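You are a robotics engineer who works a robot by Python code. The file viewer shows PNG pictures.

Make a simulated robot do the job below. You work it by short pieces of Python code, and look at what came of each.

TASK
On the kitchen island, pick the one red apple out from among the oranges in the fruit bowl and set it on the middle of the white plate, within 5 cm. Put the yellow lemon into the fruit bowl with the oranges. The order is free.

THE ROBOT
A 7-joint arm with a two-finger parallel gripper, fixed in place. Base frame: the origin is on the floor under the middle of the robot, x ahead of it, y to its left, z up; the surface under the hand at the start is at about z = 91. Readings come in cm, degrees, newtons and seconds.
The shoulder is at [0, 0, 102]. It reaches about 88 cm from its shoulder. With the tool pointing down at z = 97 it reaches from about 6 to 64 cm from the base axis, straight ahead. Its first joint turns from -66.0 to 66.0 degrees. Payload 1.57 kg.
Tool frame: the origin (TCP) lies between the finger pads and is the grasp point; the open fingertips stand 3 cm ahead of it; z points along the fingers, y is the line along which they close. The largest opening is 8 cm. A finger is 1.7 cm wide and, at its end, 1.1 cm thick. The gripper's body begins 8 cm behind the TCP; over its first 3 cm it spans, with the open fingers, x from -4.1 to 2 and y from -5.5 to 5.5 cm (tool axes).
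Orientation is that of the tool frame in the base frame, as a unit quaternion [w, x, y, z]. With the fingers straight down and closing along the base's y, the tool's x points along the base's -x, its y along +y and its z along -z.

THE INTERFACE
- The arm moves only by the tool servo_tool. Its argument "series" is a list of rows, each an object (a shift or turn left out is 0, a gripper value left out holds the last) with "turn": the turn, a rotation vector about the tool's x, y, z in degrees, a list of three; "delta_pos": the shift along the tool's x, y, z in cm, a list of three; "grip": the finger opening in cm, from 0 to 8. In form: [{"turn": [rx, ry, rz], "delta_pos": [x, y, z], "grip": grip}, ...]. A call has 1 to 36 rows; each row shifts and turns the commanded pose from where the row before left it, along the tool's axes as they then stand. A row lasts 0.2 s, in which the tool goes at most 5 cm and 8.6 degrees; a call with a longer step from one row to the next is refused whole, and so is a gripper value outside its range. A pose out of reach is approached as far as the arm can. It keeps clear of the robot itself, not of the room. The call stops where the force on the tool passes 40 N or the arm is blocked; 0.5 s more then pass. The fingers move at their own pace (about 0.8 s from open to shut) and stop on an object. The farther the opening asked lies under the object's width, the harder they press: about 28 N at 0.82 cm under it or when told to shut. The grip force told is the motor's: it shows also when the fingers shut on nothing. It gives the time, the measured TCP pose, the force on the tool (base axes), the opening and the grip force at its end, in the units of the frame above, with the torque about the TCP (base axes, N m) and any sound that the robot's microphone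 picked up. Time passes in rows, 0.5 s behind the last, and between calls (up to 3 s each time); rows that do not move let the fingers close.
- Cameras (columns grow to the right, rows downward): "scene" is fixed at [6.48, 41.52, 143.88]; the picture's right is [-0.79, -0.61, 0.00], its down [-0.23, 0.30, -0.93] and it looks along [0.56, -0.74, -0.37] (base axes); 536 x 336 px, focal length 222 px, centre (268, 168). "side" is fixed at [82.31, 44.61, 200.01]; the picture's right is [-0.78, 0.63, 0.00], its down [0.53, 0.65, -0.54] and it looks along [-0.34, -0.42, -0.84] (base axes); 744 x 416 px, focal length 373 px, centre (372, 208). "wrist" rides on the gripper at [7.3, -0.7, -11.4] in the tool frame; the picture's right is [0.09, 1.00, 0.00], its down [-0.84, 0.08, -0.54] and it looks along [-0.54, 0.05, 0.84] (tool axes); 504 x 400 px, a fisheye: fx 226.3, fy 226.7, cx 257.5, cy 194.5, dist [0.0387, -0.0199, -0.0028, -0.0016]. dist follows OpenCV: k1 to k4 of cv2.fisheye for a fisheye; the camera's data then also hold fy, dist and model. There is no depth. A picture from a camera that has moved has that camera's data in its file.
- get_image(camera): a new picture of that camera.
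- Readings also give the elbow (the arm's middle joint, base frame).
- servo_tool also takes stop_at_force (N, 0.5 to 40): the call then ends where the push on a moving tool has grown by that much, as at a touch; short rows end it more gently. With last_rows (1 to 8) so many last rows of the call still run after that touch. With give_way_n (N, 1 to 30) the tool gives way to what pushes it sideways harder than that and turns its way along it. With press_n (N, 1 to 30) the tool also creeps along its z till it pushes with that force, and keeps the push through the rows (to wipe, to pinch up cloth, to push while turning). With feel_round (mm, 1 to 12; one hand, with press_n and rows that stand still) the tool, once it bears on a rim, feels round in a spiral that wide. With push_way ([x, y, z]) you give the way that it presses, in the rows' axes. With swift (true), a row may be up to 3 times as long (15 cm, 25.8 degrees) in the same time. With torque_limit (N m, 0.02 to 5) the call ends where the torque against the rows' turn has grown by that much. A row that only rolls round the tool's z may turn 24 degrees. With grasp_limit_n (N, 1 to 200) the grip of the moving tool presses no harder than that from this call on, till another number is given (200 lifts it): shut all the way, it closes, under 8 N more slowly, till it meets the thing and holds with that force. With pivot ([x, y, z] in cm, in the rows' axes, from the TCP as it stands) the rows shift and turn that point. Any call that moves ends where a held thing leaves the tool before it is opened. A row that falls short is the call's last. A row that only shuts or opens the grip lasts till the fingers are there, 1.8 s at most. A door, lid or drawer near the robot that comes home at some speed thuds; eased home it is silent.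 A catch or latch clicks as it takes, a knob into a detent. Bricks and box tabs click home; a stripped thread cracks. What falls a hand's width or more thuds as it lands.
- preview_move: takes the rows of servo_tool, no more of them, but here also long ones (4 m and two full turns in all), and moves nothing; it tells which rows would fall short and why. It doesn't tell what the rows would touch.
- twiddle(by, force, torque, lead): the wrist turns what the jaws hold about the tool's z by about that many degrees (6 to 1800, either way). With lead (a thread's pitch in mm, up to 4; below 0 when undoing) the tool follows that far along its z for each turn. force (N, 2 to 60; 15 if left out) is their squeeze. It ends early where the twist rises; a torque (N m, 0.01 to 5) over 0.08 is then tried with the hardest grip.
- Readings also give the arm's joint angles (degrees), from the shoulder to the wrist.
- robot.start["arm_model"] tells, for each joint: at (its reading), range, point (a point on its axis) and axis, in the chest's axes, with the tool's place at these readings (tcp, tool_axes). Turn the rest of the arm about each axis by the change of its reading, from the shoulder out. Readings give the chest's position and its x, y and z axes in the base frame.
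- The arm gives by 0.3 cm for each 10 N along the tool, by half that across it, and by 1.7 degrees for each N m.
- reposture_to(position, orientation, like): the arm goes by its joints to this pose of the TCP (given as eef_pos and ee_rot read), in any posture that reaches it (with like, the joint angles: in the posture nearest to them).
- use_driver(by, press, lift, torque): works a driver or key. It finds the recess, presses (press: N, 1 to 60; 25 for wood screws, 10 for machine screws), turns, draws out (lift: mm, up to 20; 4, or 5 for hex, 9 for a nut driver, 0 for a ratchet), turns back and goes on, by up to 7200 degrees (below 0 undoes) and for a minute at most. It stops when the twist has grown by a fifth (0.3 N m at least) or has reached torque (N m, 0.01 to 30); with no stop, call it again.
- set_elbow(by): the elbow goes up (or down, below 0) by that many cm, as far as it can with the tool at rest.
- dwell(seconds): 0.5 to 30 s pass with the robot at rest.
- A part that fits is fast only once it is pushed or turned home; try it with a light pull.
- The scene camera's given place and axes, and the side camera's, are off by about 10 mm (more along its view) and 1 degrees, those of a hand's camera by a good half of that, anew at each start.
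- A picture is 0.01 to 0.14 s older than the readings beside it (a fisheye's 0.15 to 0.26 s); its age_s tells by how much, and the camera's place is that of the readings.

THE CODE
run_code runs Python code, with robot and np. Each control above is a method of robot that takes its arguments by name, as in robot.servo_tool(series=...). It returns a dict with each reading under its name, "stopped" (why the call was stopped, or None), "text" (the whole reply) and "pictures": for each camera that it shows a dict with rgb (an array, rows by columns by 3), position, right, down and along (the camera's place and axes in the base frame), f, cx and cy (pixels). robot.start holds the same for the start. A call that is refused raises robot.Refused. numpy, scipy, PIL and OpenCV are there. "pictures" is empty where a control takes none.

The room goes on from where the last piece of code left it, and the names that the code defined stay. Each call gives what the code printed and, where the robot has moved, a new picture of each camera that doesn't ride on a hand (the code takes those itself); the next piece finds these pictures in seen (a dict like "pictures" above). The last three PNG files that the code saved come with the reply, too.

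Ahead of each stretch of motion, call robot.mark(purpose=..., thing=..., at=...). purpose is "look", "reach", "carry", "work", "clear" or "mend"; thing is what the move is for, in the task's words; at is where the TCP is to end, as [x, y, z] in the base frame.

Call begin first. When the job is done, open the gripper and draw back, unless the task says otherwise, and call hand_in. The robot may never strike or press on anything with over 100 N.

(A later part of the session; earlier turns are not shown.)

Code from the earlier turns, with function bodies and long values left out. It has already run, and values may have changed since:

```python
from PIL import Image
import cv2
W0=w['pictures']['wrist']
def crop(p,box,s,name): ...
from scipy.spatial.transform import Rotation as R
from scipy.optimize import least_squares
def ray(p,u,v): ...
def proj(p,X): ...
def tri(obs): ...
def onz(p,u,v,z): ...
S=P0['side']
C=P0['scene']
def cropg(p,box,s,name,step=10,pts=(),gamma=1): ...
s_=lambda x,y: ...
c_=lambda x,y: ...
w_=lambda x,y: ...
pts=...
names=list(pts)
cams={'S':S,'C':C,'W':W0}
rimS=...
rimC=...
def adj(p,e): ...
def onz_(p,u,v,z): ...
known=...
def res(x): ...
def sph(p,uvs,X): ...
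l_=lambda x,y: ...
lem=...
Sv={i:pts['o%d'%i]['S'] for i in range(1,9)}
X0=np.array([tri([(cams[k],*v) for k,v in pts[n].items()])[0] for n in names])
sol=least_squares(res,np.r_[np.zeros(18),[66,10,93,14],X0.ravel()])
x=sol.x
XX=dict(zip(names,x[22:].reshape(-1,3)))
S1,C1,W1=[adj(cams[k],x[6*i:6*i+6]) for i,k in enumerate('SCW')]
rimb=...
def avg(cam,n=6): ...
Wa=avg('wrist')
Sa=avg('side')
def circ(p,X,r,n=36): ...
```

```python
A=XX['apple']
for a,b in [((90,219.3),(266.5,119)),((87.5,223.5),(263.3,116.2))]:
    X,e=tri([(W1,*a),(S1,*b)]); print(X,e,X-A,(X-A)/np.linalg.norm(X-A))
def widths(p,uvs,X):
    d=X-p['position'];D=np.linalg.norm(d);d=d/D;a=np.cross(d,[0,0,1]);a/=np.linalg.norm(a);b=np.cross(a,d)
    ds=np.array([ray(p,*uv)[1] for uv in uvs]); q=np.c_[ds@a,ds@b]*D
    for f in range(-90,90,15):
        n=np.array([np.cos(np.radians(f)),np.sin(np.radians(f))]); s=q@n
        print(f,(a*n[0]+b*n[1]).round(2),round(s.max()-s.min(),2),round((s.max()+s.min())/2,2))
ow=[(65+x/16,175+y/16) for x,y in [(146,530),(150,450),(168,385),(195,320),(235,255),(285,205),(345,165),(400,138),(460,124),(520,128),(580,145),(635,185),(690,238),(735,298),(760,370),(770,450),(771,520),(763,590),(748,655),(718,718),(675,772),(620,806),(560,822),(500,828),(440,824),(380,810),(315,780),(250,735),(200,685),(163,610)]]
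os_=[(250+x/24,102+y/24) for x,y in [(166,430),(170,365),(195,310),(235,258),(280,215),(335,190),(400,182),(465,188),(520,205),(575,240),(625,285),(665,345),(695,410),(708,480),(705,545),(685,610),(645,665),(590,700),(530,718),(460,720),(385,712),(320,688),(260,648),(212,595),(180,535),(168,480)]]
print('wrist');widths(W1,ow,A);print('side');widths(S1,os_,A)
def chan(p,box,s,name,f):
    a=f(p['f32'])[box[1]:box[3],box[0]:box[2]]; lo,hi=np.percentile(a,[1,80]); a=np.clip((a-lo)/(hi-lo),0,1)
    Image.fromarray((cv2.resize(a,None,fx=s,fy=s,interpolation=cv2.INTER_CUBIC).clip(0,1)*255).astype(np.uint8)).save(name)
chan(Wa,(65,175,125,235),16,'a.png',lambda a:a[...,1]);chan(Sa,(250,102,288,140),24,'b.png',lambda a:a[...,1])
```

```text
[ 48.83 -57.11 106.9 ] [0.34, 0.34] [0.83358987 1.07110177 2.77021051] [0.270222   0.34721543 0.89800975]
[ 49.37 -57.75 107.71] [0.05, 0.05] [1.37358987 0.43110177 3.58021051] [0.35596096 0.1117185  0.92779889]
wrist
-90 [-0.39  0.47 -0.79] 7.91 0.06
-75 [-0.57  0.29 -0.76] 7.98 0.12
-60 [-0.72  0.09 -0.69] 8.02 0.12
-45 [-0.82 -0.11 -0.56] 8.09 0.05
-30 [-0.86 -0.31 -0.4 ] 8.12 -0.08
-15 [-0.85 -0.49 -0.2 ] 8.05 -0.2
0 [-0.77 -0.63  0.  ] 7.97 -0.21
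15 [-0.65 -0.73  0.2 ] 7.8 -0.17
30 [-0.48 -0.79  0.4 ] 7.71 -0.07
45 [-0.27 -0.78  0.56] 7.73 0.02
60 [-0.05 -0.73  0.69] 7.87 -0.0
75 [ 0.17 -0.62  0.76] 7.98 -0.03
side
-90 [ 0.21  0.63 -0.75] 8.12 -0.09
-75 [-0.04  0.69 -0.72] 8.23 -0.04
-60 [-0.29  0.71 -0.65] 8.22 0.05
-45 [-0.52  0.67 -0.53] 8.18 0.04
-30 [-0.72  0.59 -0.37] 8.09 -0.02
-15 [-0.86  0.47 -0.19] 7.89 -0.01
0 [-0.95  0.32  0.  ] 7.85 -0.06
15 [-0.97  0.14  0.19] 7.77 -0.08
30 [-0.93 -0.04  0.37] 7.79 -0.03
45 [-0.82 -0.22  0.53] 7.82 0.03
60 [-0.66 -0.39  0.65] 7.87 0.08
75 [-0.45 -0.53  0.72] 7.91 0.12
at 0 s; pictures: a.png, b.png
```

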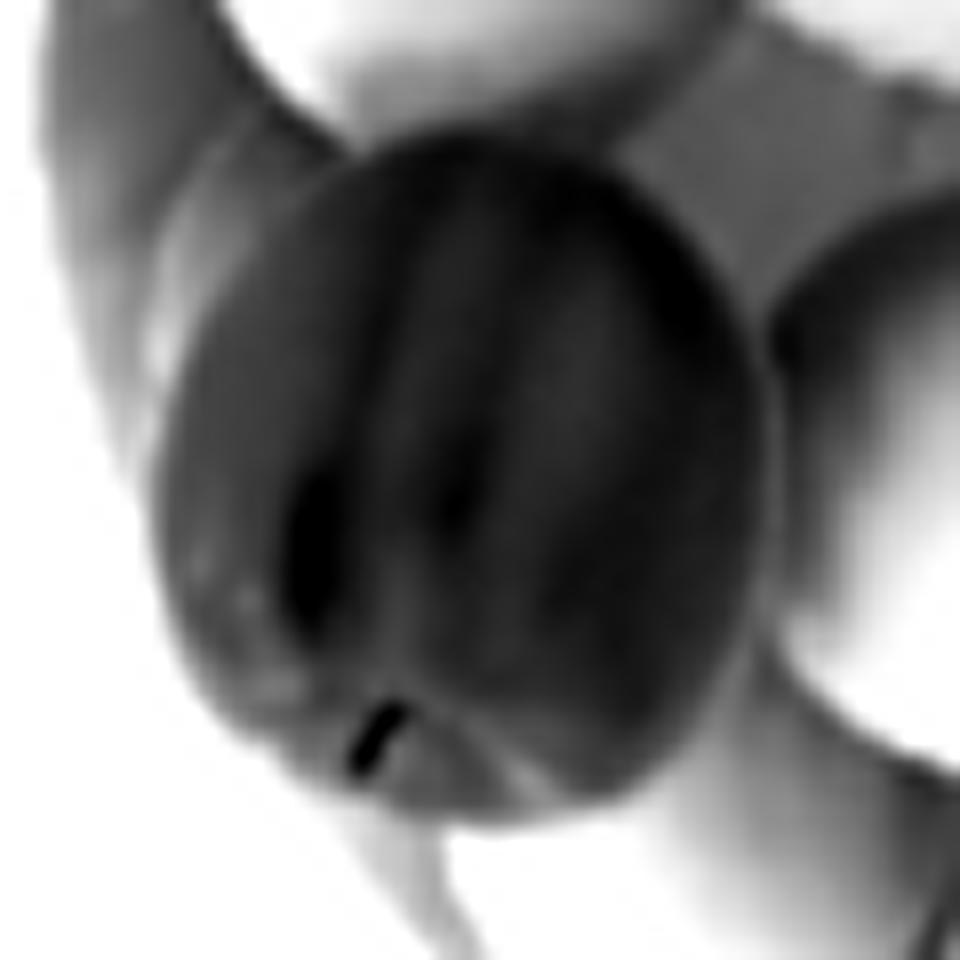

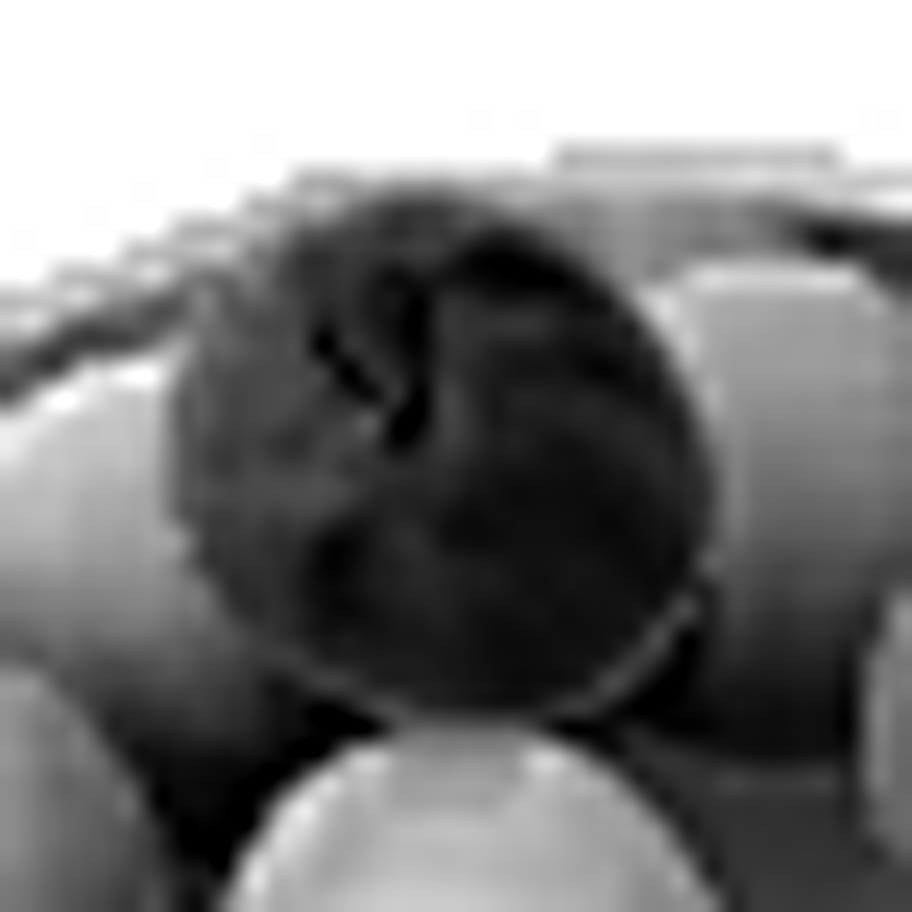

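```python
from scipy.spatial.transform import Slerp
OR=np.array([XX[n] for n in names if n[0]=='o'])
ax=np.array([.28,.3,.91]);ax/=np.linalg.norm(ax)
def ori(az,tilt,roll):
    R0=R.from_matrix(np.diag([-1.,1,-1]))
    return R.from_euler('z',az,degrees=True)*R.from_euler('y',-tilt,degrees=True)*R0*R.from_euler('z',roll,degrees=True)
fing=np.array([[x,s*y,z] for s in(-1,1) for x in(-.85,0,.85) for z in np.arange(-8,3.1,.5) for y in (4,5.1 if z>0 else 5.5)])
AM=robot.start['arm_model']; CH=np.array(robot.start['chest position'])
def fk(q):
    Rm=R.identity();t=np.zeros(3);ps=[]
    for a,p,w,qq in zip(AM['at'],AM['point'],AM['axis'],q):
        p=np.array(p);ps.append(Rm.apply(p)+t+CH); Rj=R.from_rotvec(np.array(w)*np.radians(qq-a))
        t=t+Rm.apply(p-Rj.apply(p));Rm=Rm*Rj
    return Rm.apply(AM['tcp'])+t+CH,Rm*R.from_matrix(np.array(AM['tool_axes']).T),np.array(ps)
lo,hi=np.array(AM['range']).T
def ik(p,Rt,q0):
    q0=np.clip(q0,lo+.1,hi-.1)
    def f(q):
        a,b,_=fk(q);return np.r_[a-p,np.degrees((b*Rt.inv()).as_rotvec())*.3,(q-q0)*.003]
    s=least_squares(f,q0,bounds=(lo,hi));return s.x.round(0),round(float(np.linalg.norm(s.fun[:6])),2)
out=[]
for az in (-50,-60,-70,-80,-90):
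  for tilt in (42,47,52):
    for roll in (-10,0,10,20):
        Rt=ori(az,tilt,roll);M=Rt.as_matrix();p=A-1.2*M[:,2]
        F=Rt.apply(fing)+p; cf=np.linalg.norm(F[:,None]-OR[None],axis=2).min()-3.8
        cam=Rt.apply([7.3,-.7,-11.4])+p; w=p-22.1*M[:,2]
        rr=np.linalg.norm(w-[0,0,102])
        if rr<65: print(az,tilt,roll,'y',M[:,1].round(2),'dot',round(M[:,1]@ax,2),'fing',round(cf,2),'camz',round(cam[2],1),'reach',round(rr,1))
```

```text
-50 42 -10 y [ 0.67  0.73 -0.12] dot 0.3 fing -0.46 camz 108.8 reach 62.9
-50 42 0 y [0.77 0.64 0.  ] dot 0.41 fing 0.3 camz 108.6 reach 62.9
-50 42 10 y [0.84 0.53 0.12] dot 0.5 fing -0.19 camz 108.6 reach 62.9
-50 42 20 y [0.88 0.41 0.23] dot 0.58 fing -0.83 camz 108.7 reach 62.9
-50 47 -10 y [ 0.68  0.72 -0.13] dot 0.29 fing -0.38 camz 107.6 reach 61.1
-50 47 0 y [ 0.77  0.64 -0.  ] dot 0.41 fing 0.42 camz 107.4 reach 61.1
-50 47 10 y [0.83 0.54 0.13] dot 0.51 fing -0.08 camz 107.4 reach 61.1
-50 47 20 y [0.87 0.43 0.25] dot 0.6 fing -0.77 camz 107.5 reach 61.1
-50 52 -10 y [ 0.69  0.71 -0.14] dot 0.28 fing -0.27 camz 106.3 reach 59.4
-50 52 0 y [0.77 0.64 0.  ] dot 0.41 fing 0.56 camz 106.1 reach 59.4
-50 52 10 y [0.82 0.55 0.14] dot 0.52 fing 0.05 camz 106.1 reach 59.4
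-50 52 20 y [0.86 0.44 0.27] dot 0.62 fing -0.66 camz 106.3 reach 59.4
-60 42 -10 y [ 0.79  0.6  -0.12] dot 0.3 fing -0.08 camz 108.8 reach 63.2
-60 42 0 y [0.87 0.5  0.  ] dot 0.39 fing 0.21 camz 108.6 reach 63.2
-60 42 10 y [0.92 0.38 0.12] dot 0.48 fing -0.47 camz 108.6 reach 63.2
-60 42 20 y [0.94 0.25 0.23] dot 0.55 fing -0.93 camz 108.7 reach 63.2
-60 47 -10 y [ 0.79  0.59 -0.13] dot 0.29 fing 0.04 camz 107.6 reach 61.4
-60 47 0 y [0.87 0.5  0.  ] dot 0.39 fing 0.32 camz 107.4 reach 61.4
-60 47 10 y [0.91 0.39 0.13] dot 0.49 fing -0.42 camz 107.4 reach 61.4
-60 47 20 y [0.93 0.27 0.25] dot 0.57 fing -0.96 camz 107.5 reach 61.4
-60 52 -10 y [ 0.8   0.58 -0.14] dot 0.28 fing 0.19 camz 106.3 reach 59.7
-60 52 0 y [0.87 0.5  0.  ] dot 0.39 fing 0.44 camz 106.1 reach 59.7
-60 52 10 y [0.91 0.4  0.14] dot 0.5 fing -0.34 camz 106.1 reach 59.7
-60 52 20 y [0.92 0.29 0.27] dot 0.59 fing -0.93 camz 106.3 reach 59.7
-70 42 -10 y [ 0.88  0.46 -0.12] dot 0.28 fing 0.44 camz 108.8 reach 64.0
-70 42 0 y [ 0.94  0.34 -0.  ] dot 0.37 fing 0.01 camz 108.6 reach 64.0
-70 42 10 y [0.97 0.22 0.12] dot 0.44 fing -0.51 camz 108.6 reach 64.0
-70 42 20 y [0.97 0.08 0.23] dot 0.51 fing -0.76 camz 108.7 reach 64.0
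-70 47 -10 y [ 0.88  0.45 -0.13] dot 0.27 fing 0.6 camz 107.6 reach 62.3
-70 47 0 y [0.94 0.34 0.  ] dot 0.37 fing 0.08 camz 107.4 reach 62.3
-70 47 10 y [0.97 0.23 0.13] dot 0.45 fing -0.52 camz 107.4 reach 62.3
-70 47 20 y [0.96 0.1  0.25] dot 0.53 fing -0.88 camz 107.5 reach 62.3
-70 52 -10 y [ 0.89  0.44 -0.14] dot 0.26 fing 0.72 camz 106.3 reach 60.7
-70 52 0 y [0.94 0.34 0.  ] dot 0.37 fing 0.17 camz 106.1 reach 60.7
-70 52 10 y [0.96 0.24 0.14] dot 0.47 fing -0.5 camz 106.1 reach 60.7
-70 52 20 y [0.96 0.12 0.27] dot 0.55 fing -0.95 camz 106.3 reach 60.7
-80 47 -10 y [ 0.95  0.29 -0.13] dot 0.24 fing 0.67 camz 107.6 reach 63.8
-80 47 0 y [0.98 0.17 0.  ] dot 0.33 fing 0.06 camz 107.4 reach 63.8
-80 47 10 y [0.99 0.05 0.13] dot 0.41 fing -0.37 camz 107.4 reach 63.8
-80 47 20 y [ 0.97 -0.07  0.25] dot 0.48 fing -0.55 camz 107.5 reach 63.8
-80 52 -10 y [ 0.95  0.28 -0.14] dot 0.23 fing 0.8 camz 106.3 reach 62.3
-80 52 0 y [0.98 0.17 0.  ] dot 0.33 fing 0.12 camz 106.1 reach 62.3
-80 52 10 y [0.99 0.07 0.14] dot 0.42 fing -0.42 camz 106.1 reach 62.3
-80 52 20 y [ 0.96 -0.04  0.27] dot 0.5 fing -0.7 camz 106.3 reach 62.3
-90 52 -10 y [ 0.98  0.11 -0.14] dot 0.18 fing 0.84 camz 106.3 reach 64.5
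-90 52 0 y [1. 0. 0.] dot 0.28 fing 0.29 camz 106.1 reach 64.5
-90 52 10 y [ 0.98 -0.11  0.14] dot 0.37 fing -0.09 camz 106.1 reach 64.5
-90 52 20 y [ 0.94 -0.21  0.27] dot 0.45 fing -0.25 camz 106.3 reach 64.5
at 0 s; pictures: none, as the robot has not moved
```

```python
q0=np.array(robot.start['joint angles'])
for az in (-70,-75,-80):
  for tilt in (47,50):
    for roll in (-15,-20,-25,-30):
        Rt=ori(az,tilt,roll);M=Rt.as_matrix();p=A-1.2*M[:,2]
        F=Rt.apply(fing)+p; cf=np.linalg.norm(F[:,None]-OR[None],axis=2).min()-3.8
        cam=Rt.apply([7.3,-.7,-11.4])+p; w=p-22.1*M[:,2]
        print(az,tilt,roll,'y',M[:,1].round(2),'dot',round(M[:,1]@ax,2),'fing',round(cf,2),'cam',cam.round(1),ik(p,Rt,q0))
print('lemon',ik([17.2,-16.7,95],ori(0,0,0),q0),ik([17.2,-16.7,95],ori(35,0,0),q0))
def rows_for(way,start,vmax=4.0,wmax=7.0,ease=True):
    # way: list of (pos,Rot,grip or None); rounded corners, eased ends
    P=[np.array(start[0],float)]+[np.array(w[0],float) for w in way]; Rs=R.concatenate([start[1]]+[w[1] for w in way])
    L=[max(np.linalg.norm(P[i+1]-P[i])/vmax,np.degrees((Rs[i].inv()*Rs[i+1]).magnitude())/wmax,1e-3) for i in range(len(way))]
    T=np.r_[0,np.cumsum(L)]; n=int(np.ceil(T[-1])); t=np.linspace(0,T[-1],n+1); t[-1]=T[-1]
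    pp=np.array([np.interp(t,T,np.array(P)[:,k]) for k in range(3)]).T; rr=Slerp(T,Rs)(t)
    idx=[[min(max(j,0),n) for j in(i-2,i-1,i)] for i in range(1,n+3)] if ease else [[i] for i in range(1,n+1)]
    rows=[];pc,rc=P[0],Rs[0];poses=[]
    for ii in idx:
        p=pp[ii].mean(0);r=rr[ii].mean()
        row=dict(delta_pos=[float(v) for v in rc.inv().apply(p-pc)],turn=[float(v) for v in np.degrees((rc.inv()*r).as_rotvec())])
        k=min(max(np.searchsorted(T,t[ii].mean())-1,0),len(way)-1)
        if len(way[k])>2 and way[k][2] is not None: row['grip']=way[k][2]
        rows.append(row);pc,rc=p,r;poses.append((p,r))
    return rows,poses
def pose(r):
    q=r['ee_rot'];return np.array(r['eef_pos'],float),R.from_quat([q[1],q[2],q[3],q[0]])
last=robot.start
Rg=ori(-77,48,-20); zg=Rg.apply([0,0,1])
pre=A-10*zg
rows,poses=rows_for([(A-16*zg,Rg),(pre,Rg)],pose(last))
print(len(rows),pre);print(robot.preview_move(series=rows)['text'])
q=q0
for p,r in poses:
    q,e=ik(p,r,q);print(p.round(1),q,e,fk(q)[2][5].round(0))
```

```text
-70 47 -15 y [ 0.85  0.5  -0.19] dot 0.21 fing 0.17 cam [ 40.8 -46.  107.7] (array([ 45.,  53.,  -4.,  52., -30.,  38.,  27.]), 0.01)
-70 47 -20 y [ 0.8   0.54 -0.25] dot 0.16 fing -0.22 cam [ 40.3 -46.4 107.9] (array([ 45.,  53.,  -4.,  53., -30.,  38.,  22.]), 0.01)
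-70 47 -25 y [ 0.75  0.58 -0.31] dot 0.1 fing -0.58 cam [ 39.9 -46.7 108.1] (array([ 45.,  53.,  -4.,  53., -30.,  38.,  17.]), 0.01)
-70 47 -30 y [ 0.7   0.62 -0.37] dot 0.05 fing -0.89 cam [ 39.5 -47.2 108.4] (array([ 45.,  53.,  -4.,  53., -30.,  38.,  12.]), 0.01)
-70 50 -15 y [ 0.85  0.49 -0.2 ] dot 0.2 fing 0.25 cam [ 40.8 -45.8 107. ] (array([ 45.,  49.,   2.,  54., -36.,  34.,  33.]), 0.01)
-70 50 -20 y [ 0.81  0.53 -0.26] dot 0.15 fing -0.15 cam [ 40.3 -46.2 107.2] (array([ 45.,  49.,   1.,  54., -36.,  34.,  28.]), 0.01)
-70 50 -25 y [ 0.76  0.57 -0.32] dot 0.09 fing -0.51 cam [ 39.8 -46.6 107.4] (array([ 45.,  50.,   0.,  55., -36.,  34.,  23.]), 0.01)
-70 50 -30 y [ 0.7   0.6  -0.38] dot 0.03 fing -0.81 cam [ 39.4 -47.  107.7] (array([ 45.,  50.,  -0.,  55., -36.,  34.,  18.]), 0.01)
-75 47 -15 y [ 0.89  0.42 -0.19] dot 0.2 fing 0.45 cam [ 41.9 -45.4 107.7] (array([ 44.,  55.,  -5.,  50., -34.,  43.,  33.]), 0.01)
-75 47 -20 y [ 0.85  0.47 -0.25] dot 0.15 fing 0.04 cam [ 41.4 -45.7 107.9] (array([ 44.,  55.,  -5.,  50., -34.,  43.,  28.]), 0.01)
-75 47 -25 y [ 0.8   0.51 -0.31] dot 0.1 fing -0.34 cam [ 40.9 -46.1 108.1] (array([ 44.,  55.,  -5.,  50., -34.,  43.,  23.]), 0.01)
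-75 47 -30 y [ 0.75  0.55 -0.37] dot 0.04 fing -0.68 cam [ 40.4 -46.4 108.4] (array([ 44.,  55.,  -5.,  50., -34.,  43.,  18.]), 0.01)
-75 50 -15 y [ 0.89  0.41 -0.2 ] dot 0.19 fing 0.52 cam [ 41.9 -45.3 107. ] (array([ 43.,  51.,  -0.,  51., -40.,  39.,  39.]), 0.01)
-75 50 -20 y [ 0.85  0.46 -0.26] dot 0.14 fing 0.11 cam [ 41.3 -45.6 107.2] (array([ 43.,  52.,  -1.,  52., -40.,  39.,  34.]), 0.01)
-75 50 -25 y [ 0.81  0.5  -0.32] dot 0.08 fing -0.27 cam [ 40.9 -45.9 107.4] (array([ 43.,  52.,  -1.,  52., -40.,  39.,  29.]), 0.01)
-75 50 -30 y [ 0.75  0.53 -0.38] dot 0.02 fing -0.61 cam [ 40.4 -46.3 107.7] (array([ 43.,  52.,  -2.,  52., -40.,  39.,  25.]), 0.01)
-80 47 -15 y [ 0.92  0.34 -0.19] dot 0.19 fing 0.74 cam [ 43.1 -44.9 107.7] (array([ 43.,  58.,  -7.,  46., -36.,  48.,  38.]), 0.01)
-80 47 -20 y [ 0.88  0.39 -0.25] dot 0.14 fing 0.32 cam [ 42.5 -45.2 107.9] (array([ 43.,  58.,  -7.,  46., -36.,  48.,  33.]), 0.01)
-80 47 -25 y [ 0.84  0.44 -0.31] dot 0.09 fing -0.08 cam [ 42.  -45.5 108.1] (array([ 43.,  58.,  -7.,  46., -36.,  48.,  28.]), 0.01)
-80 47 -30 y [ 0.79  0.49 -0.37] dot 0.04 fing -0.44 cam [ 41.5 -45.8 108.4] (array([ 43.,  58.,  -7.,  46., -36.,  48.,  23.]), 0.01)
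-80 50 -15 y [ 0.92  0.33 -0.2 ] dot 0.18 fing 0.78 cam [ 43.  -44.8 107. ] (array([ 42.,  55.,  -3.,  49., -42.,  44.,  44.]), 0.01)
-80 50 -20 y [ 0.89  0.38 -0.26] dot 0.12 fing 0.36 cam [ 42.5 -45.  107.2] (array([ 42.,  55.,  -3.,  49., -42.,  44.,  39.]), 0.01)
-80 50 -25 y [ 0.85  0.42 -0.32] dot 0.07 fing -0.04 cam [ 42.  -45.3 107.4] (array([ 42.,  55.,  -4.,  49., -42.,  44.,  34.]), 0.01)
-80 50 -30 y [ 0.8   0.47 -0.38] dot 0.01 fing -0.4 cam [ 41.5 -45.6 107.7] (array([ 42.,  55.,  -4.,  49., -42.,  44.,  29.]), 0.01)
lemon (array([ 44.,  -6.,  15., 133.,   0.,  38., -44.]), 0.0) (array([ 44.,  -6.,  15., 133.,  -0.,  38., -79.]), 0.01)
14 [ 46.32469801 -50.94012106 110.82109556]
every row is in reach
[ 32.8 -29.6 120.4] [ 42.  26. -13.  69.  -0.  96. -40.] 0.0 [ 32. -29. 143.]
[ 33.7 -30.8 120. ] [ 42.  26. -13.  70.  -1.  92. -37.] 0.0 [ 32. -29. 142.]
[ 34.9 -32.4 119.5] [ 42.  26. -13.  71.  -2.  86. -32.] 0.0 [ 33. -29. 142.]
[ 36.1 -34.1 118.9] [ 42.  27. -12.  72.  -3.  80. -26.] 0.0 [ 33. -30. 140.]
[ 37.3 -35.8 118.4] [ 42.  27. -12.  73.  -6.  74. -20.] 0.0 [ 33. -30. 139.]
[ 38.6 -37.4 117.8] [ 41.  27. -11.  74.  -9.  68. -13.] 0.0 [ 34. -30. 138.]
[ 39.8 -39.1 117.3] [ 40.  28. -10.  75. -12.  62.  -6.] 0.0 [ 36. -30. 136.]
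[ 41.  -40.8 116.7] [ 39.  29. -10.  75. -17.  57.   3.] 0.0 [ 37. -29. 135.]
[ 42.3 -42.4 116.2] [ 39.  31.  -9.  75. -23.  53.  12.] 0.0 [ 38. -30. 133.]
[ 43.5 -44.1 115.7] [ 38.  33.  -9.  74. -30.  50.  23.] 0.0 [ 39. -30. 132.]
[ 44.6 -46.  114.7] [ 37.  36.  -9.  72. -35.  48.  32.] 0.0 [ 41. -31. 130.]
[ 45.6 -48.3 113.1] [ 38.  40.  -9.  69. -39.  47.  37.] 0.0 [ 42. -33. 128.]
[ 46.1 -50.  111.7] [ 39.  43.  -9.  67. -40.  45.  38.] 0.0 [ 42. -34. 126.]
[ 46.3 -50.9 110.8] [ 39.  45.  -9.  66. -40.  45.  38.] 0.0 [ 43. -35. 125.]
at 0 s; pictures: scene, side
```

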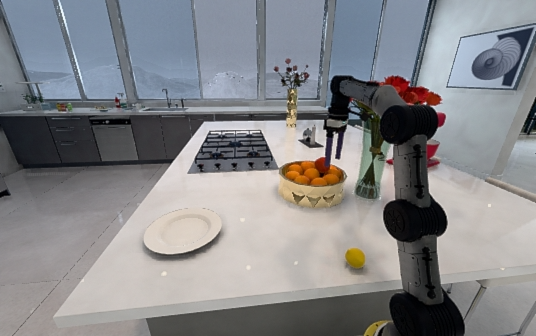

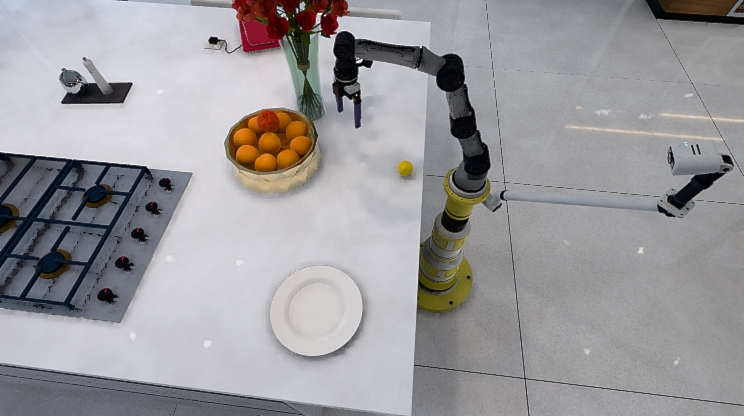

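```python
Rg=ori(-80,49,-17); zg=Rg.apply([0,0,1]); pre=A-11*zg
def go(way,**kw):
    global last
    k={a:kw.pop(a) for a in('vmax','wmax','ease') if a in kw}
    rows,_=rows_for(way,pose(last),**k)
    last=robot.servo_tool(series=rows,**kw); print(last['text']); return last
robot.mark(purpose='reach',thing='red apple',at=[float(v) for v in A-1.2*zg])
go([(A-16*zg,Rg,8),(pre,Rg,8)])
Wb=avg('wrist',4); Wb_pose=pose(last)
cropg(Wb,(0,0,504,400),2,'a.png',step=50,pts=circ(Wb,A,3.8))
u,v=proj(Wb,A).astype(int);cropg(Wb,(u-65,v-55,u+65,v+65),8,'b.png',pts=circ(Wb,A,3.8),gamma=.8)
print(pre,np.degrees((Rg.inv()*pose(last)[1]).as_rotvec()))
```

```text
time: 3.5
eef_pos: [46.43, -50.1, 111.24]
ee_rot: [0.276, 0.476, 0.774, -0.311]
contact_force: [-1.1, 0.5, 0.2]
ft_torque: [-0.01, 0.01, 0.02]
width: 8.01
grip_force: 0.1
joint angles: [37.7, 42.4, -4.9, 63.6, -43.6, 47.5, 46.7]
elbow: [20.67, -15.86, 128.48]
joints allow a turn about the tool's z of: [120.0, -210.0]
chest position: [0.09, 0.06, 101.94]
chest axes: [[1.0, 0.0, 0.0], [0.0, 1.0, 0.0], [0.0, 0.0, 1.0]]
[ 46.55481675 -50.00541947 111.34643881] [ 0.05426841 -0.17015483  0.18084859]
at 4 s; pictures: scene, side, a.png, b.png
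```

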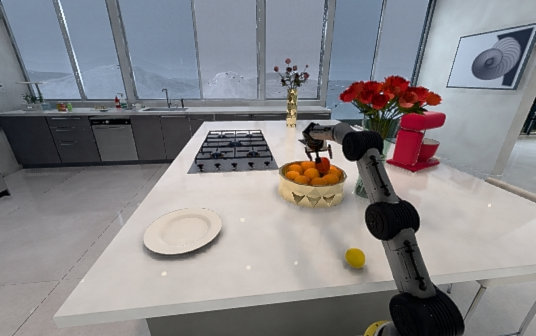

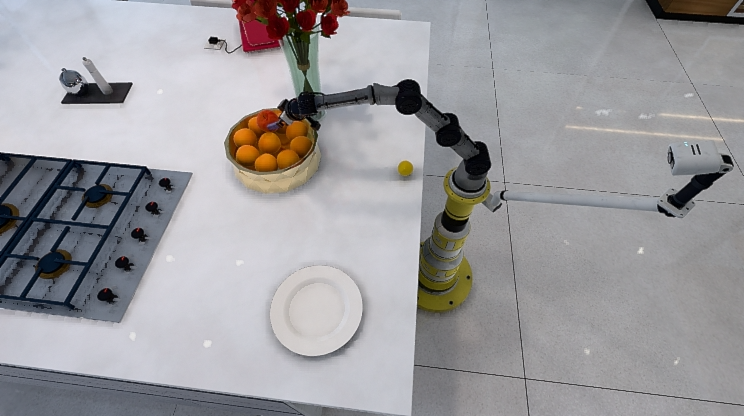

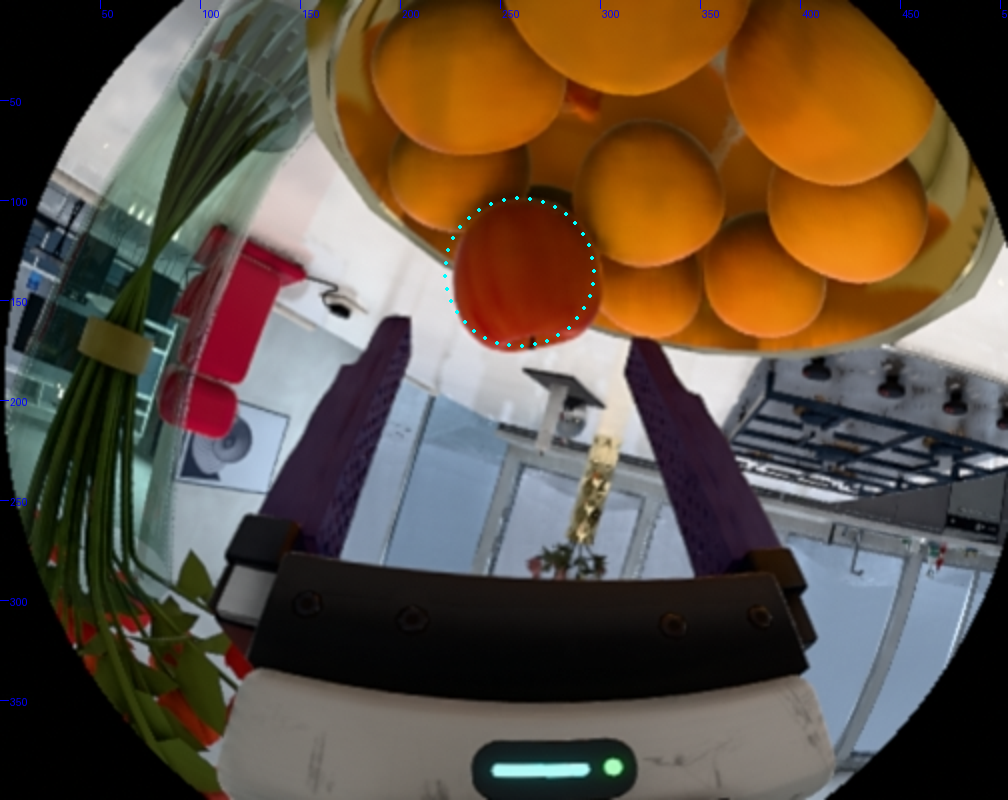

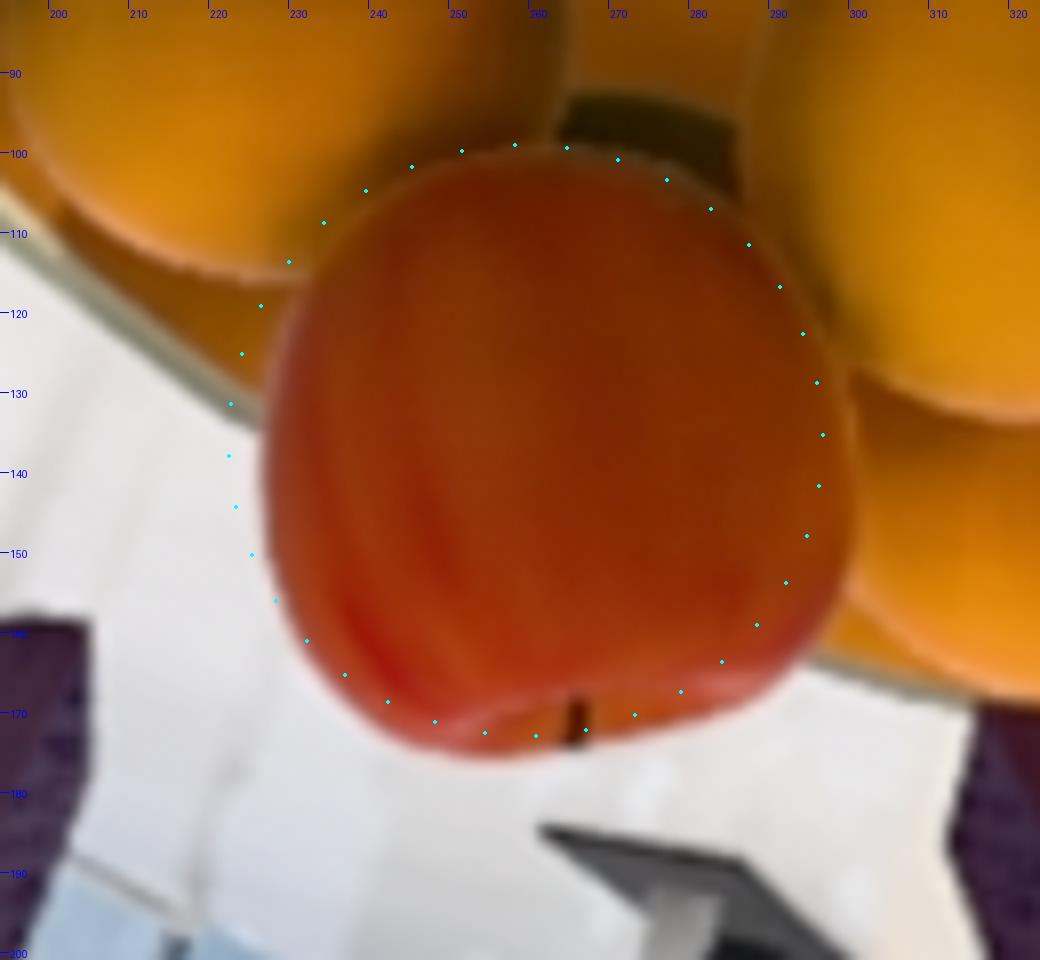

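```python
from scipy.ndimage import map_coordinates, gaussian_filter1d
def edge(p,a,b,ch=None):
    a=np.array(a,float);b=np.array(b,float);t=np.linspace(0,1,81);q=a+(b-a)*t[:,None]
    im=p['f32'][...,1] if ch is None else ch(p['f32'])
    v=map_coordinates(im,[q[:,1]-.5,q[:,0]-.5],order=3);g=np.abs(gaussian_filter1d(v,3,order=1));return q[g.argmax()]
eL=[edge(Wb,(u-5,v),(u+5,v)) for v in range(186,275,8) for u in [205-(v-180)*.36]]
eR=[edge(Wa,(u-5,v),(u+5,v)) for v in range(194,285,8) for u in [312.5+(v-187)*.35]]
print(np.round(eL,1).tolist(),np.round(eR,1).tolist())
b_=lambda x,y:(u0+x/8,v0+y/8)
u0,v0=proj(Wb,A).astype(int)-[65,55]
ob0=np.array([b_(*a) for a in [(262,470),(266,410),(283,335),(320,265),(370,210),(430,172),(490,152),(550,147),(610,152),(680,175),(740,215),(790,280),(830,350),(850,420),(858,490),(853,560),(835,615),(800,668),(750,705),(690,727),(620,745),(550,755),(480,759),(420,750),(365,722),(315,670),(285,610),(268,540)]])
ob=ob0
cropg(Wb,(150,90,370,290),5,'a.png',pts=eL+eR+list(ob),gamma=.7)
print([edge(Wb,(222,v),(232,v))[0].round(2) for v in (136,139,142,145,148)])
print(Wb['f32'][142:146,296:306].mean(0).round())
cropg(Wb,(180,0,480,190),4,'b.png',step=20,gamma=.8)
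```

```text
[[202.7, 186.0], [199.5, 194.0], [196.5, 202.0], [193.2, 210.0], [190.7, 218.0], [187.6, 226.0], [184.6, 234.0], [182.1, 242.0], [178.9, 250.0], [176.9, 258.0], [174.2, 266.0], [171.7, 274.0]] [[314.4, 194.0], [317.6, 202.0], [320.4, 210.0], [323.7, 218.0], [326.4, 226.0], [329.4, 234.0], [332.1, 242.0], [335.0, 250.0], [337.6, 258.0], [340.3, 266.0], [343.1, 274.0], [345.5, 282.0]]
[np.float64(226.62), np.float64(226.5), np.float64(226.62), np.float64(227.0), np.float64(227.12)]
[[125.  40.   0.]
 [125.  41.   0.]
 [128.  43.   0.]
 [131.  47.   0.]
 [140.  56.   0.]
 [152.  68.   4.]
 [159.  75.   5.]
 [159.  75.   2.]
 [158.  74.   1.]
 [157.  73.   0.]]
at 4 s; pictures: a.png, b.png
```

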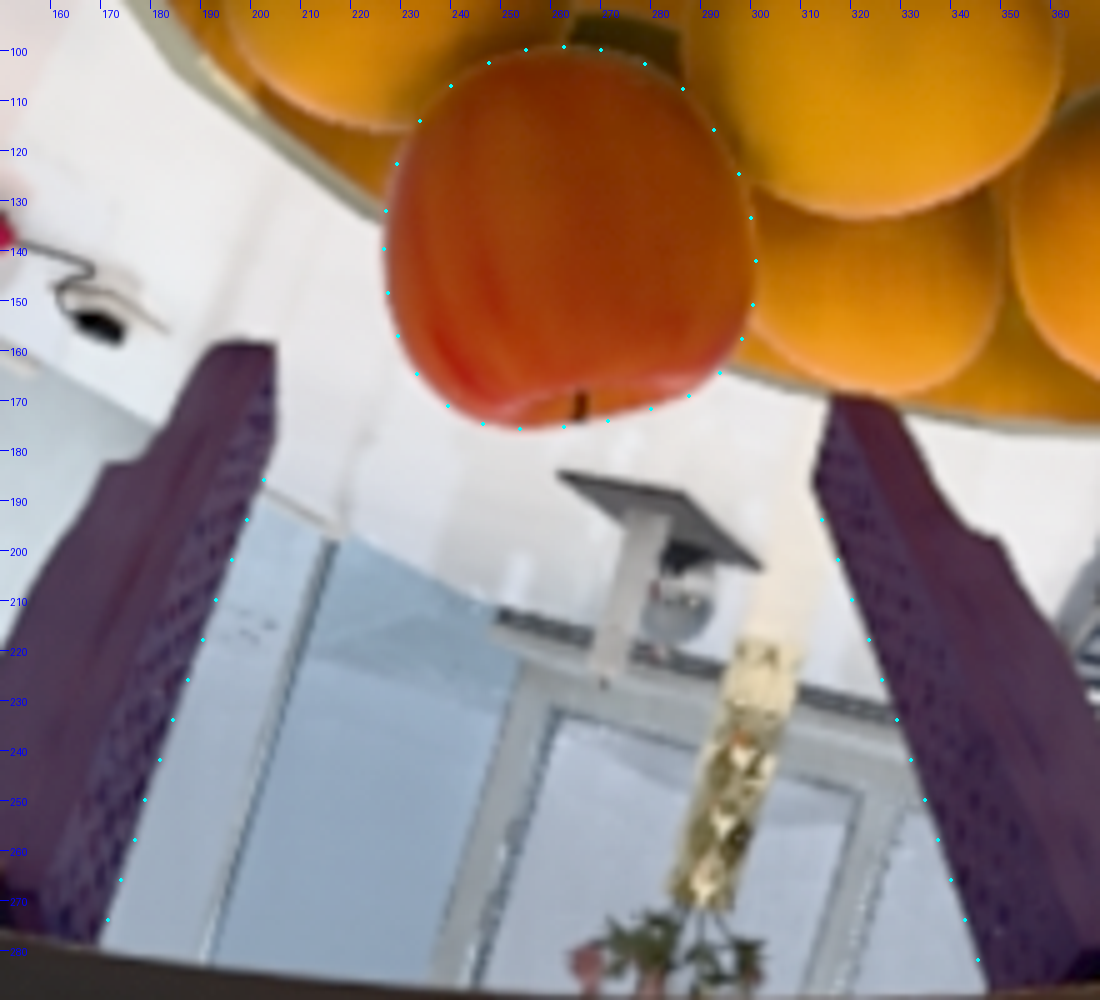

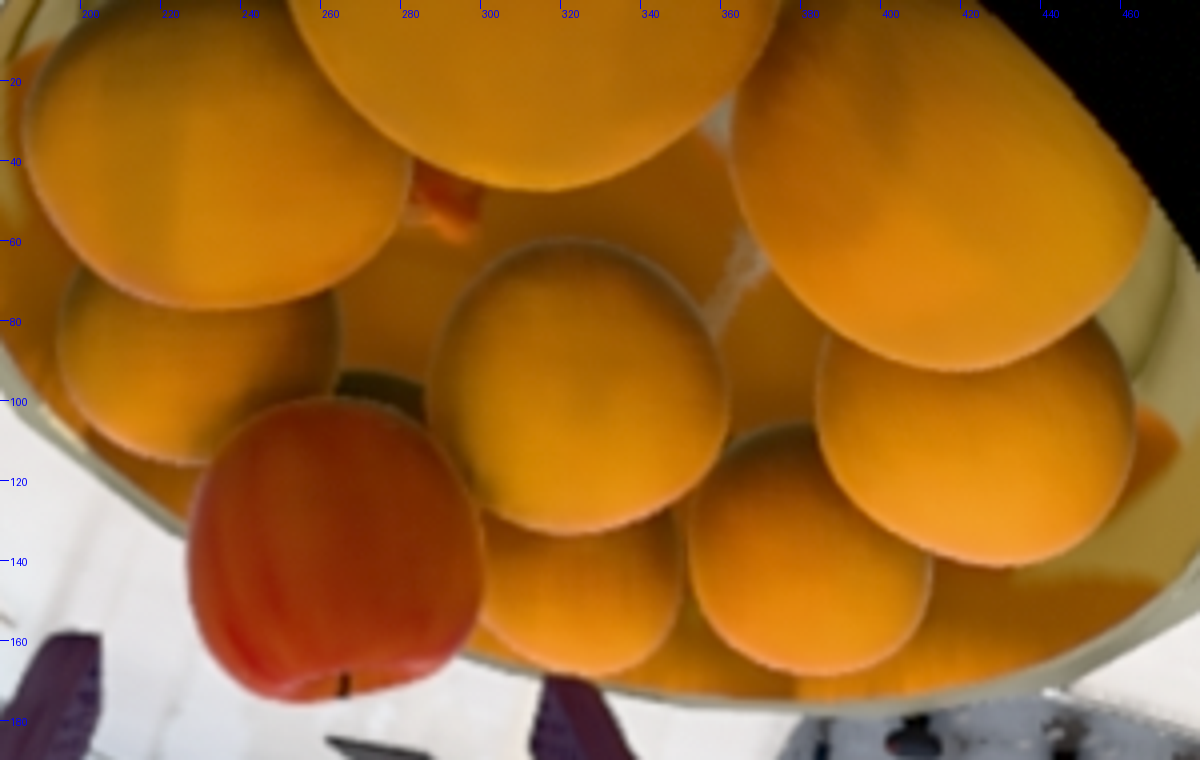

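```python
def cen(p,uvs):
    c,_=sph(p,uvs,A); return tuple(proj(p,p['position']+c))
k_=lambda L:[(180+x/4,y/4) for x,y in L]
pts['oc']['B']=cen(Wb,k_([(426,400),(450,310),(500,260),(570,239),(650,265),(705,325),(729,400),(705,470),(645,517),(570,535),(490,515)]))
pts['o2']['B']=cen(Wb,k_([(70,20),(24,130),(45,220),(110,285),(220,310),(330,288),(395,228),(413,165)]))
pts['o1']['B']=cen(Wb,k_([(80,270),(58,340),(75,405),(130,450),(190,464),(338,370),(333,300)]))
pts['o5']['B']=cen(Wb,k_([(828,335),(816,400),(850,485),(920,548),(1000,567),(1085,535),(1133,450),(1128,375),(1100,320)]))
pts['o6']['B']=cen(Wb,k_([(800,424),(730,448),(688,530),(705,605),(760,658),(830,674),(900,645),(932,570)]))
pts['o7']['B']=cen(Wb,k_([(672,510),(684,560),(665,630),(620,668),(570,677),(515,657),(483,625)]))
pts['apple']['B']=cen(Wb,ob); pts['apple']['W']=cen(W0,ow)
pts['stem']=dict(W=(87.3,223.5),S=(263.3,116.2),B=(265.8,174.2))
pts['corner']=dict(S=(411,414.5),C=(54,316),W=(446.5,248.5))
names=list(pts)
p0,R0=pose(robot.start)
def totool(p,ps):
    q=dict(p);q['position']=ps[1].inv().apply(p['position']-ps[0])
    for k in('right','down','along'):q[k]=ps[1].inv().apply(p[k])
    return q
def fromtool(p,ps):
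    q=dict(p);q['position']=ps[1].apply(p['position'])+ps[0]
    for k in('right','down','along'):q[k]=ps[1].apply(p[k])
    return q
WT=totool(W0,(p0,R0)); print(WT['position'],totool(Wb,Wb_pose)['position'])
def wadj(p,ps,e): return fromtool(adj(totool(p,ps),e),ps)
def ony(p,uv,y):
    o,d=ray(p,*uv);return o+d*(y-o[1])/d[1]
def res2(x):
    cc={'S':adj(S,x[:6]),'C':adj(C,x[6:12]),'W':wadj(W0,(p0,R0),x[12:18]),'B':wadj(Wb,Wb_pose,x[12:18])};T=adj(WT,x[12:18])
    r=list(x[:12]/np.tile([.8,.8,.8,.7,.7,.7],2))+list(x[12:18]/.35)
    X=x[27:].reshape(-1,3)
    for n,Xi in zip(names,X):
        for k,v in pts[n].items(): r+=list((proj(cc[k],Xi)-v)/(.9 if k=='B' else .6))
    for k,v,Xi in known: r+=list((proj(cc[k],Xi)-v)/.6)
    pc=x[18:22]
    for k,rim in(('S',rimS),('C',rimC)):
        for uv in rim: r.append((np.linalg.norm(onz_(cc[k],*uv,pc[2])[:2]-pc[:2])-pc[3])/.25)
    a,k,xn,zn,hw=x[22:27]
    r+=[(a+.85)/.15,k/.05,(xn-.85)/.15,(zn-3)/.15,(hw-4)/.03]
    for s,es,tip in((-1,eL,(205.0,158.6)),(1,eR,(316.2,168.6))):
        for uv in es:
            q=ony(T,uv,s*hw); r.append((q[0]-a-k*(3-q[2]))/.25)
        r+=list((proj(T,[xn,s*hw,zn])-tip)/.4)
    return np.array(r)
X0=np.array([XX.get(n,[49.4,-57.7,107.7] if n=='stem' else [69,44,91]) for n in names])
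sol=least_squares(res2,np.r_[x[:22],-.85,0,.85,3,4,X0.ravel()]);x2=sol.x
print(sol.cost,x2[:18].reshape(3,6).round(2),x2[18:27].round(2))
XX=dict(zip(names,x2[27:].reshape(-1,3)));E=x2[:18].reshape(3,6)
for n in names:print(n,XX[n].round(2))
S1,C1=adj(S,E[0]),adj(C,E[1]);T=adj(WT,E[2]);A=XX['apple'];OR=np.array([XX[n] for n in names if n[0]=='o'])
def measure(T,uvs,At):
    d=At-T['position'];D=np.linalg.norm(d);d/=D
    q=np.array([T['position']+r_*(r_@d)*D for r_ in [ray(T,*uv)[1] for uv in uvs]])
    for f in (-20,-10,0,10,20):
        n=np.array([0,1.,0]);n-=d*(n@d);n/=np.linalg.norm(n);n=R.from_rotvec(d*np.radians(f)).apply(n)
        s=np.array([ray(T,*uv)[1] for uv in uvs])@n*D;print(f,'width',round(s.max()-s.min(),2),'mid y',round(At[1]+(s.max()+s.min())/2,2))
At=Wb_pose[1].inv().apply(A-Wb_pose[0]);print('apple in tool',At);measure(T,ob,At)
```

```text
[  7.39        -0.69713858 -11.43141714] [  7.20714844  -0.78493099 -11.56297084]
15.514794805283167 [[-0.27 -0.7   0.41 -0.19  0.44  0.25]
 [-0.23 -0.03 -0.01 -0.44  0.29  0.36]
 [ 0.2  -0.24 -0.32 -0.1  -0.17 -0.24]] [72.07  6.08 92.61 13.57 -0.79  0.    0.83  2.85  4.03]
apple [ 48.17 -57.86 104.35]
lemon [ 17.22 -16.68  93.48]
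oc [ 51.52 -53.6   98.88]
o1 [ 42.95 -60.25  98.55]
o2 [ 40.86 -52.08  99.04]
o3 [ 43.32 -45.06  98.83]
o4 [ 50.64 -42.29  98.98]
o5 [ 57.6  -45.54  98.49]
o6 [ 60.89 -53.07  98.96]
o7 [ 57.67 -60.61  99.31]
o8 [ 50.65 -63.18  99.23]
stem [ 49.48 -57.6  107.89]
corner [68.67 43.98 90.64]
apple in tool [-0.08740629  0.35553885 10.51784807]
-20 width 7.64 mid y 0.4
-10 width 7.6 mid y 0.44
0 width 7.67 mid y 0.47
10 width 7.79 mid y 0.47
20 width 7.93 mid y 0.46
at 4 s; pictures: none, as the robot has not moved
```

```python
pc_,Rc=pose(last)
G=pc_+Rc.apply([-0.35,0.46,10.52])
Rg=Rc*R.from_euler('z',-3,degrees=True); zg=Rg.apply([0,0,1])
for back in (4.7,3,2,1.2,.5,0):
    F=Rg.apply(fing)+G-back*zg; print(back,(np.linalg.norm(F[:,None]-OR[None],axis=2).min(0)-3.8).round(2),(Rg.apply([7.3,-.7,-11.4])+G-back*zg).round(1))
go([(G-4.7*zg,Rg,8)],vmax=1.5)
Wc=avg('wrist',4);Wc_pose=pose(last)
At=Wc_pose[1].inv().apply(A-Wc_pose[0]);print(At)
cropg(Wc,(160,90,360,250),6,'a.png',pts=circ(T,At,3.8),gamma=.7)
```

```text
4.7 [1.15 4.19 5.83 8.86 7.56 7.12 6.09 5.24 5.89] [ 42.4 -42.3 110. ]
3 [0.53 2.87 5.84 8.86 7.57 7.1  5.66 3.72 4.26] [ 42.6 -43.5 108.9]
2 [0.45 2.17 5.84 8.86 7.57 7.1  5.54 2.86 3.32] [ 42.8 -44.3 108.3]
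1.2 [0.45 1.69 5.83 8.86 7.56 7.1  5.52 2.2  2.59] [ 42.9 -44.9 107.7]
0.5 [0.45 1.33 5.84 8.86 7.57 7.1  5.37 1.66 1.95] [ 43.  -45.4 107.3]
0 [0.45 1.12 5.84 8.86 7.57 7.1  5.27 1.3  1.51] [ 43.  -45.8 107. ]
time: 5.1
eef_pos: [48.07, -54.41, 107.7]
ee_rot: [0.267, 0.456, 0.787, -0.317]
contact_force: [0.0, 0.5, 0.1]
ft_torque: [0.0, -0.02, 0.0]
width: 8.01
grip_force: 0.1
joint angles: [40.1, 51.9, -5.6, 53.2, -41.2, 47.3, 39.7]
elbow: [22.98, -19.56, 124.16]
joints allow a turn about the tool's z of: [130.0, -210.0]
chest position: [0.09, 0.06, 101.94]
chest axes: [[1.0, 0.0, 0.0], [0.0, 1.0, 0.0], [0.0, 0.0, 1.0]]
[ 0.43926794 -0.37595331  4.77702261]
at 5 s; pictures: scene, side, a.png
```

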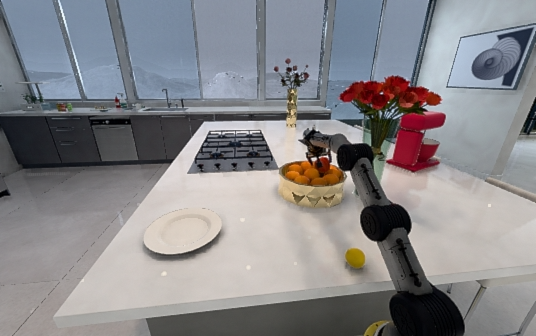

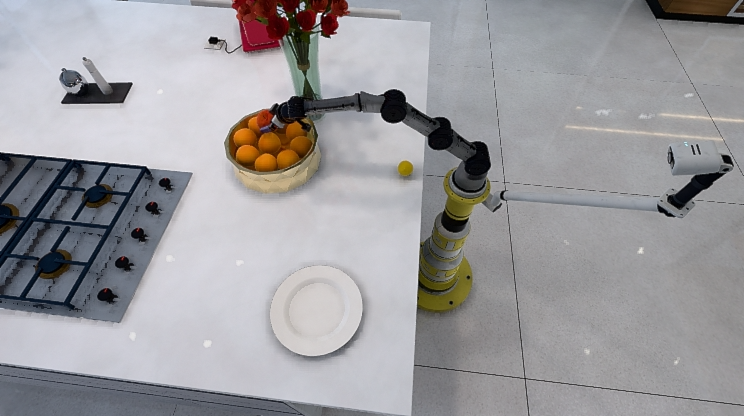

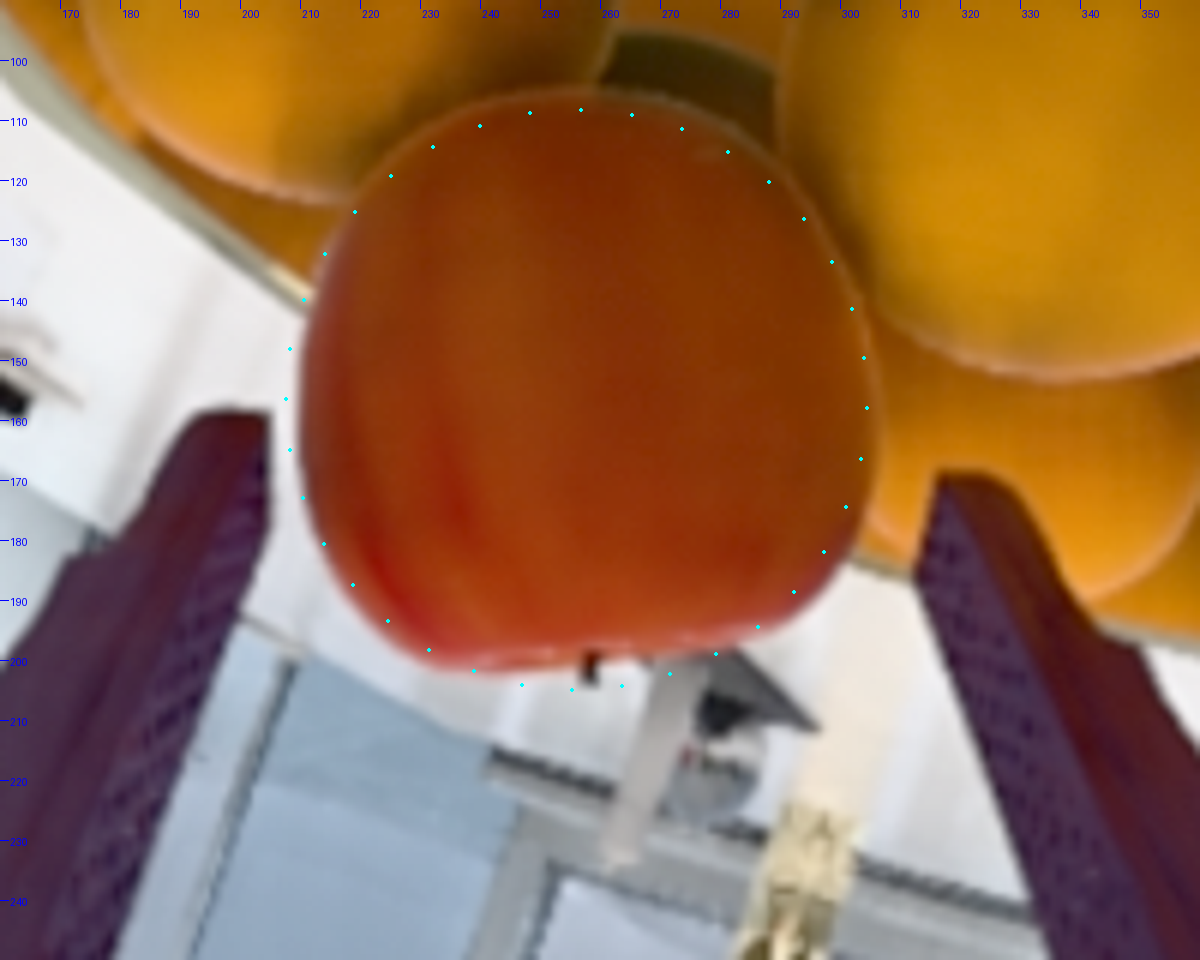

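```python
oc_=[(160+x/6,90+y/6) for x,y in [(297,410),(303,330),(325,255),(365,188),(430,128),(510,96),(590,87),(665,97),(745,135),(810,205),(855,290),(877,365),(883,430),(876,495),(855,552),(815,605),(760,637),(680,652),(600,662),(530,672),(465,676),(410,660),(355,610),(315,530),(301,470)]]
print([edge(Wc,(206.5,v),(214,v))[0].round(2) for v in (150,153,156)],[edge(Wc,(301,v),(311,v))[0].round(2) for v in (158,161,164,167)])
measure(T,oc_,At)
c,_=sph(T,oc_,At);print(T['position']+c*np.linalg.norm(At-T['position']))
print(Rg.inv().apply(Wc_pose[0]-(G-4.7*zg)),np.degrees((Rg.inv()*Wc_pose[1]).as_rotvec()))
print(totool(Wc,Wc_pose)['position'])
f=fk(last['joint angles']);print(f[0],Wc_pose[0])
```

```text
[np.float64(209.78), np.float64(209.69), np.float64(209.5)] [np.float64(305.25), np.float64(305.25), np.float64(306.38), np.float64(306.38)]
-20 width 7.67 mid y -0.29
-10 width 7.64 mid y -0.23
0 width 7.66 mid y -0.18
10 width 7.8 mid y -0.17
20 width 7.92 mid y -0.19
[ 0.55022464 -0.27046733  4.82067256]
[-0.18555676  0.27891645 -0.07837176] [-0.07726572  0.16760202  0.00263045]
[  7.362552    -0.68457115 -11.46493307]
[ 48.09494741 -54.34526434 107.54635729] [ 48.07 -54.41 107.7 ]
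at 5 s; pictures: none, as the robot has not moved
```

```python
rows=[dict(delta_pos=[0.08,-0.12,0.25]),dict(delta_pos=[0.07,-0.07,0.35])]+[dict(delta_pos=[0,0,0.48])]*7
last=robot.servo_tool(series=rows,stop_at_force=6);print(last['text'])
Wd=avg('wrist',3);Wd_pose=pose(last)
At=Wd_pose[1].inv().apply(A-Wd_pose[0]);print(At)
cropg(Wd,(140,80,380,280),5,'a.png',pts=circ(T,At,3.8),gamma=.7)
```

```text
time: 7.4
eef_pos: [48.07, -57.42, 104.84]
ee_rot: [0.267, 0.457, 0.787, -0.317]
contact_force: [0.0, -1.2, -0.1]
ft_torque: [0.05, 0.02, 0.0]
width: 8.01
grip_force: 0.1
joint angles: [42.2, 57.5, -5.8, 47.3, -39.8, 46.3, 37.2]
elbow: [23.89, -21.09, 121.0]
joints allow a turn about the tool's z of: [130.0, -210.0]
chest position: [0.09, 0.06, 101.94]
chest axes: [[1.0, 0.0, 0.0], [0.0, 1.0, 0.0], [0.0, 0.0, 1.0]]
[0.06067754 0.04461373 0.66364762]
at 7 s; pictures: scene, side, a.png
```

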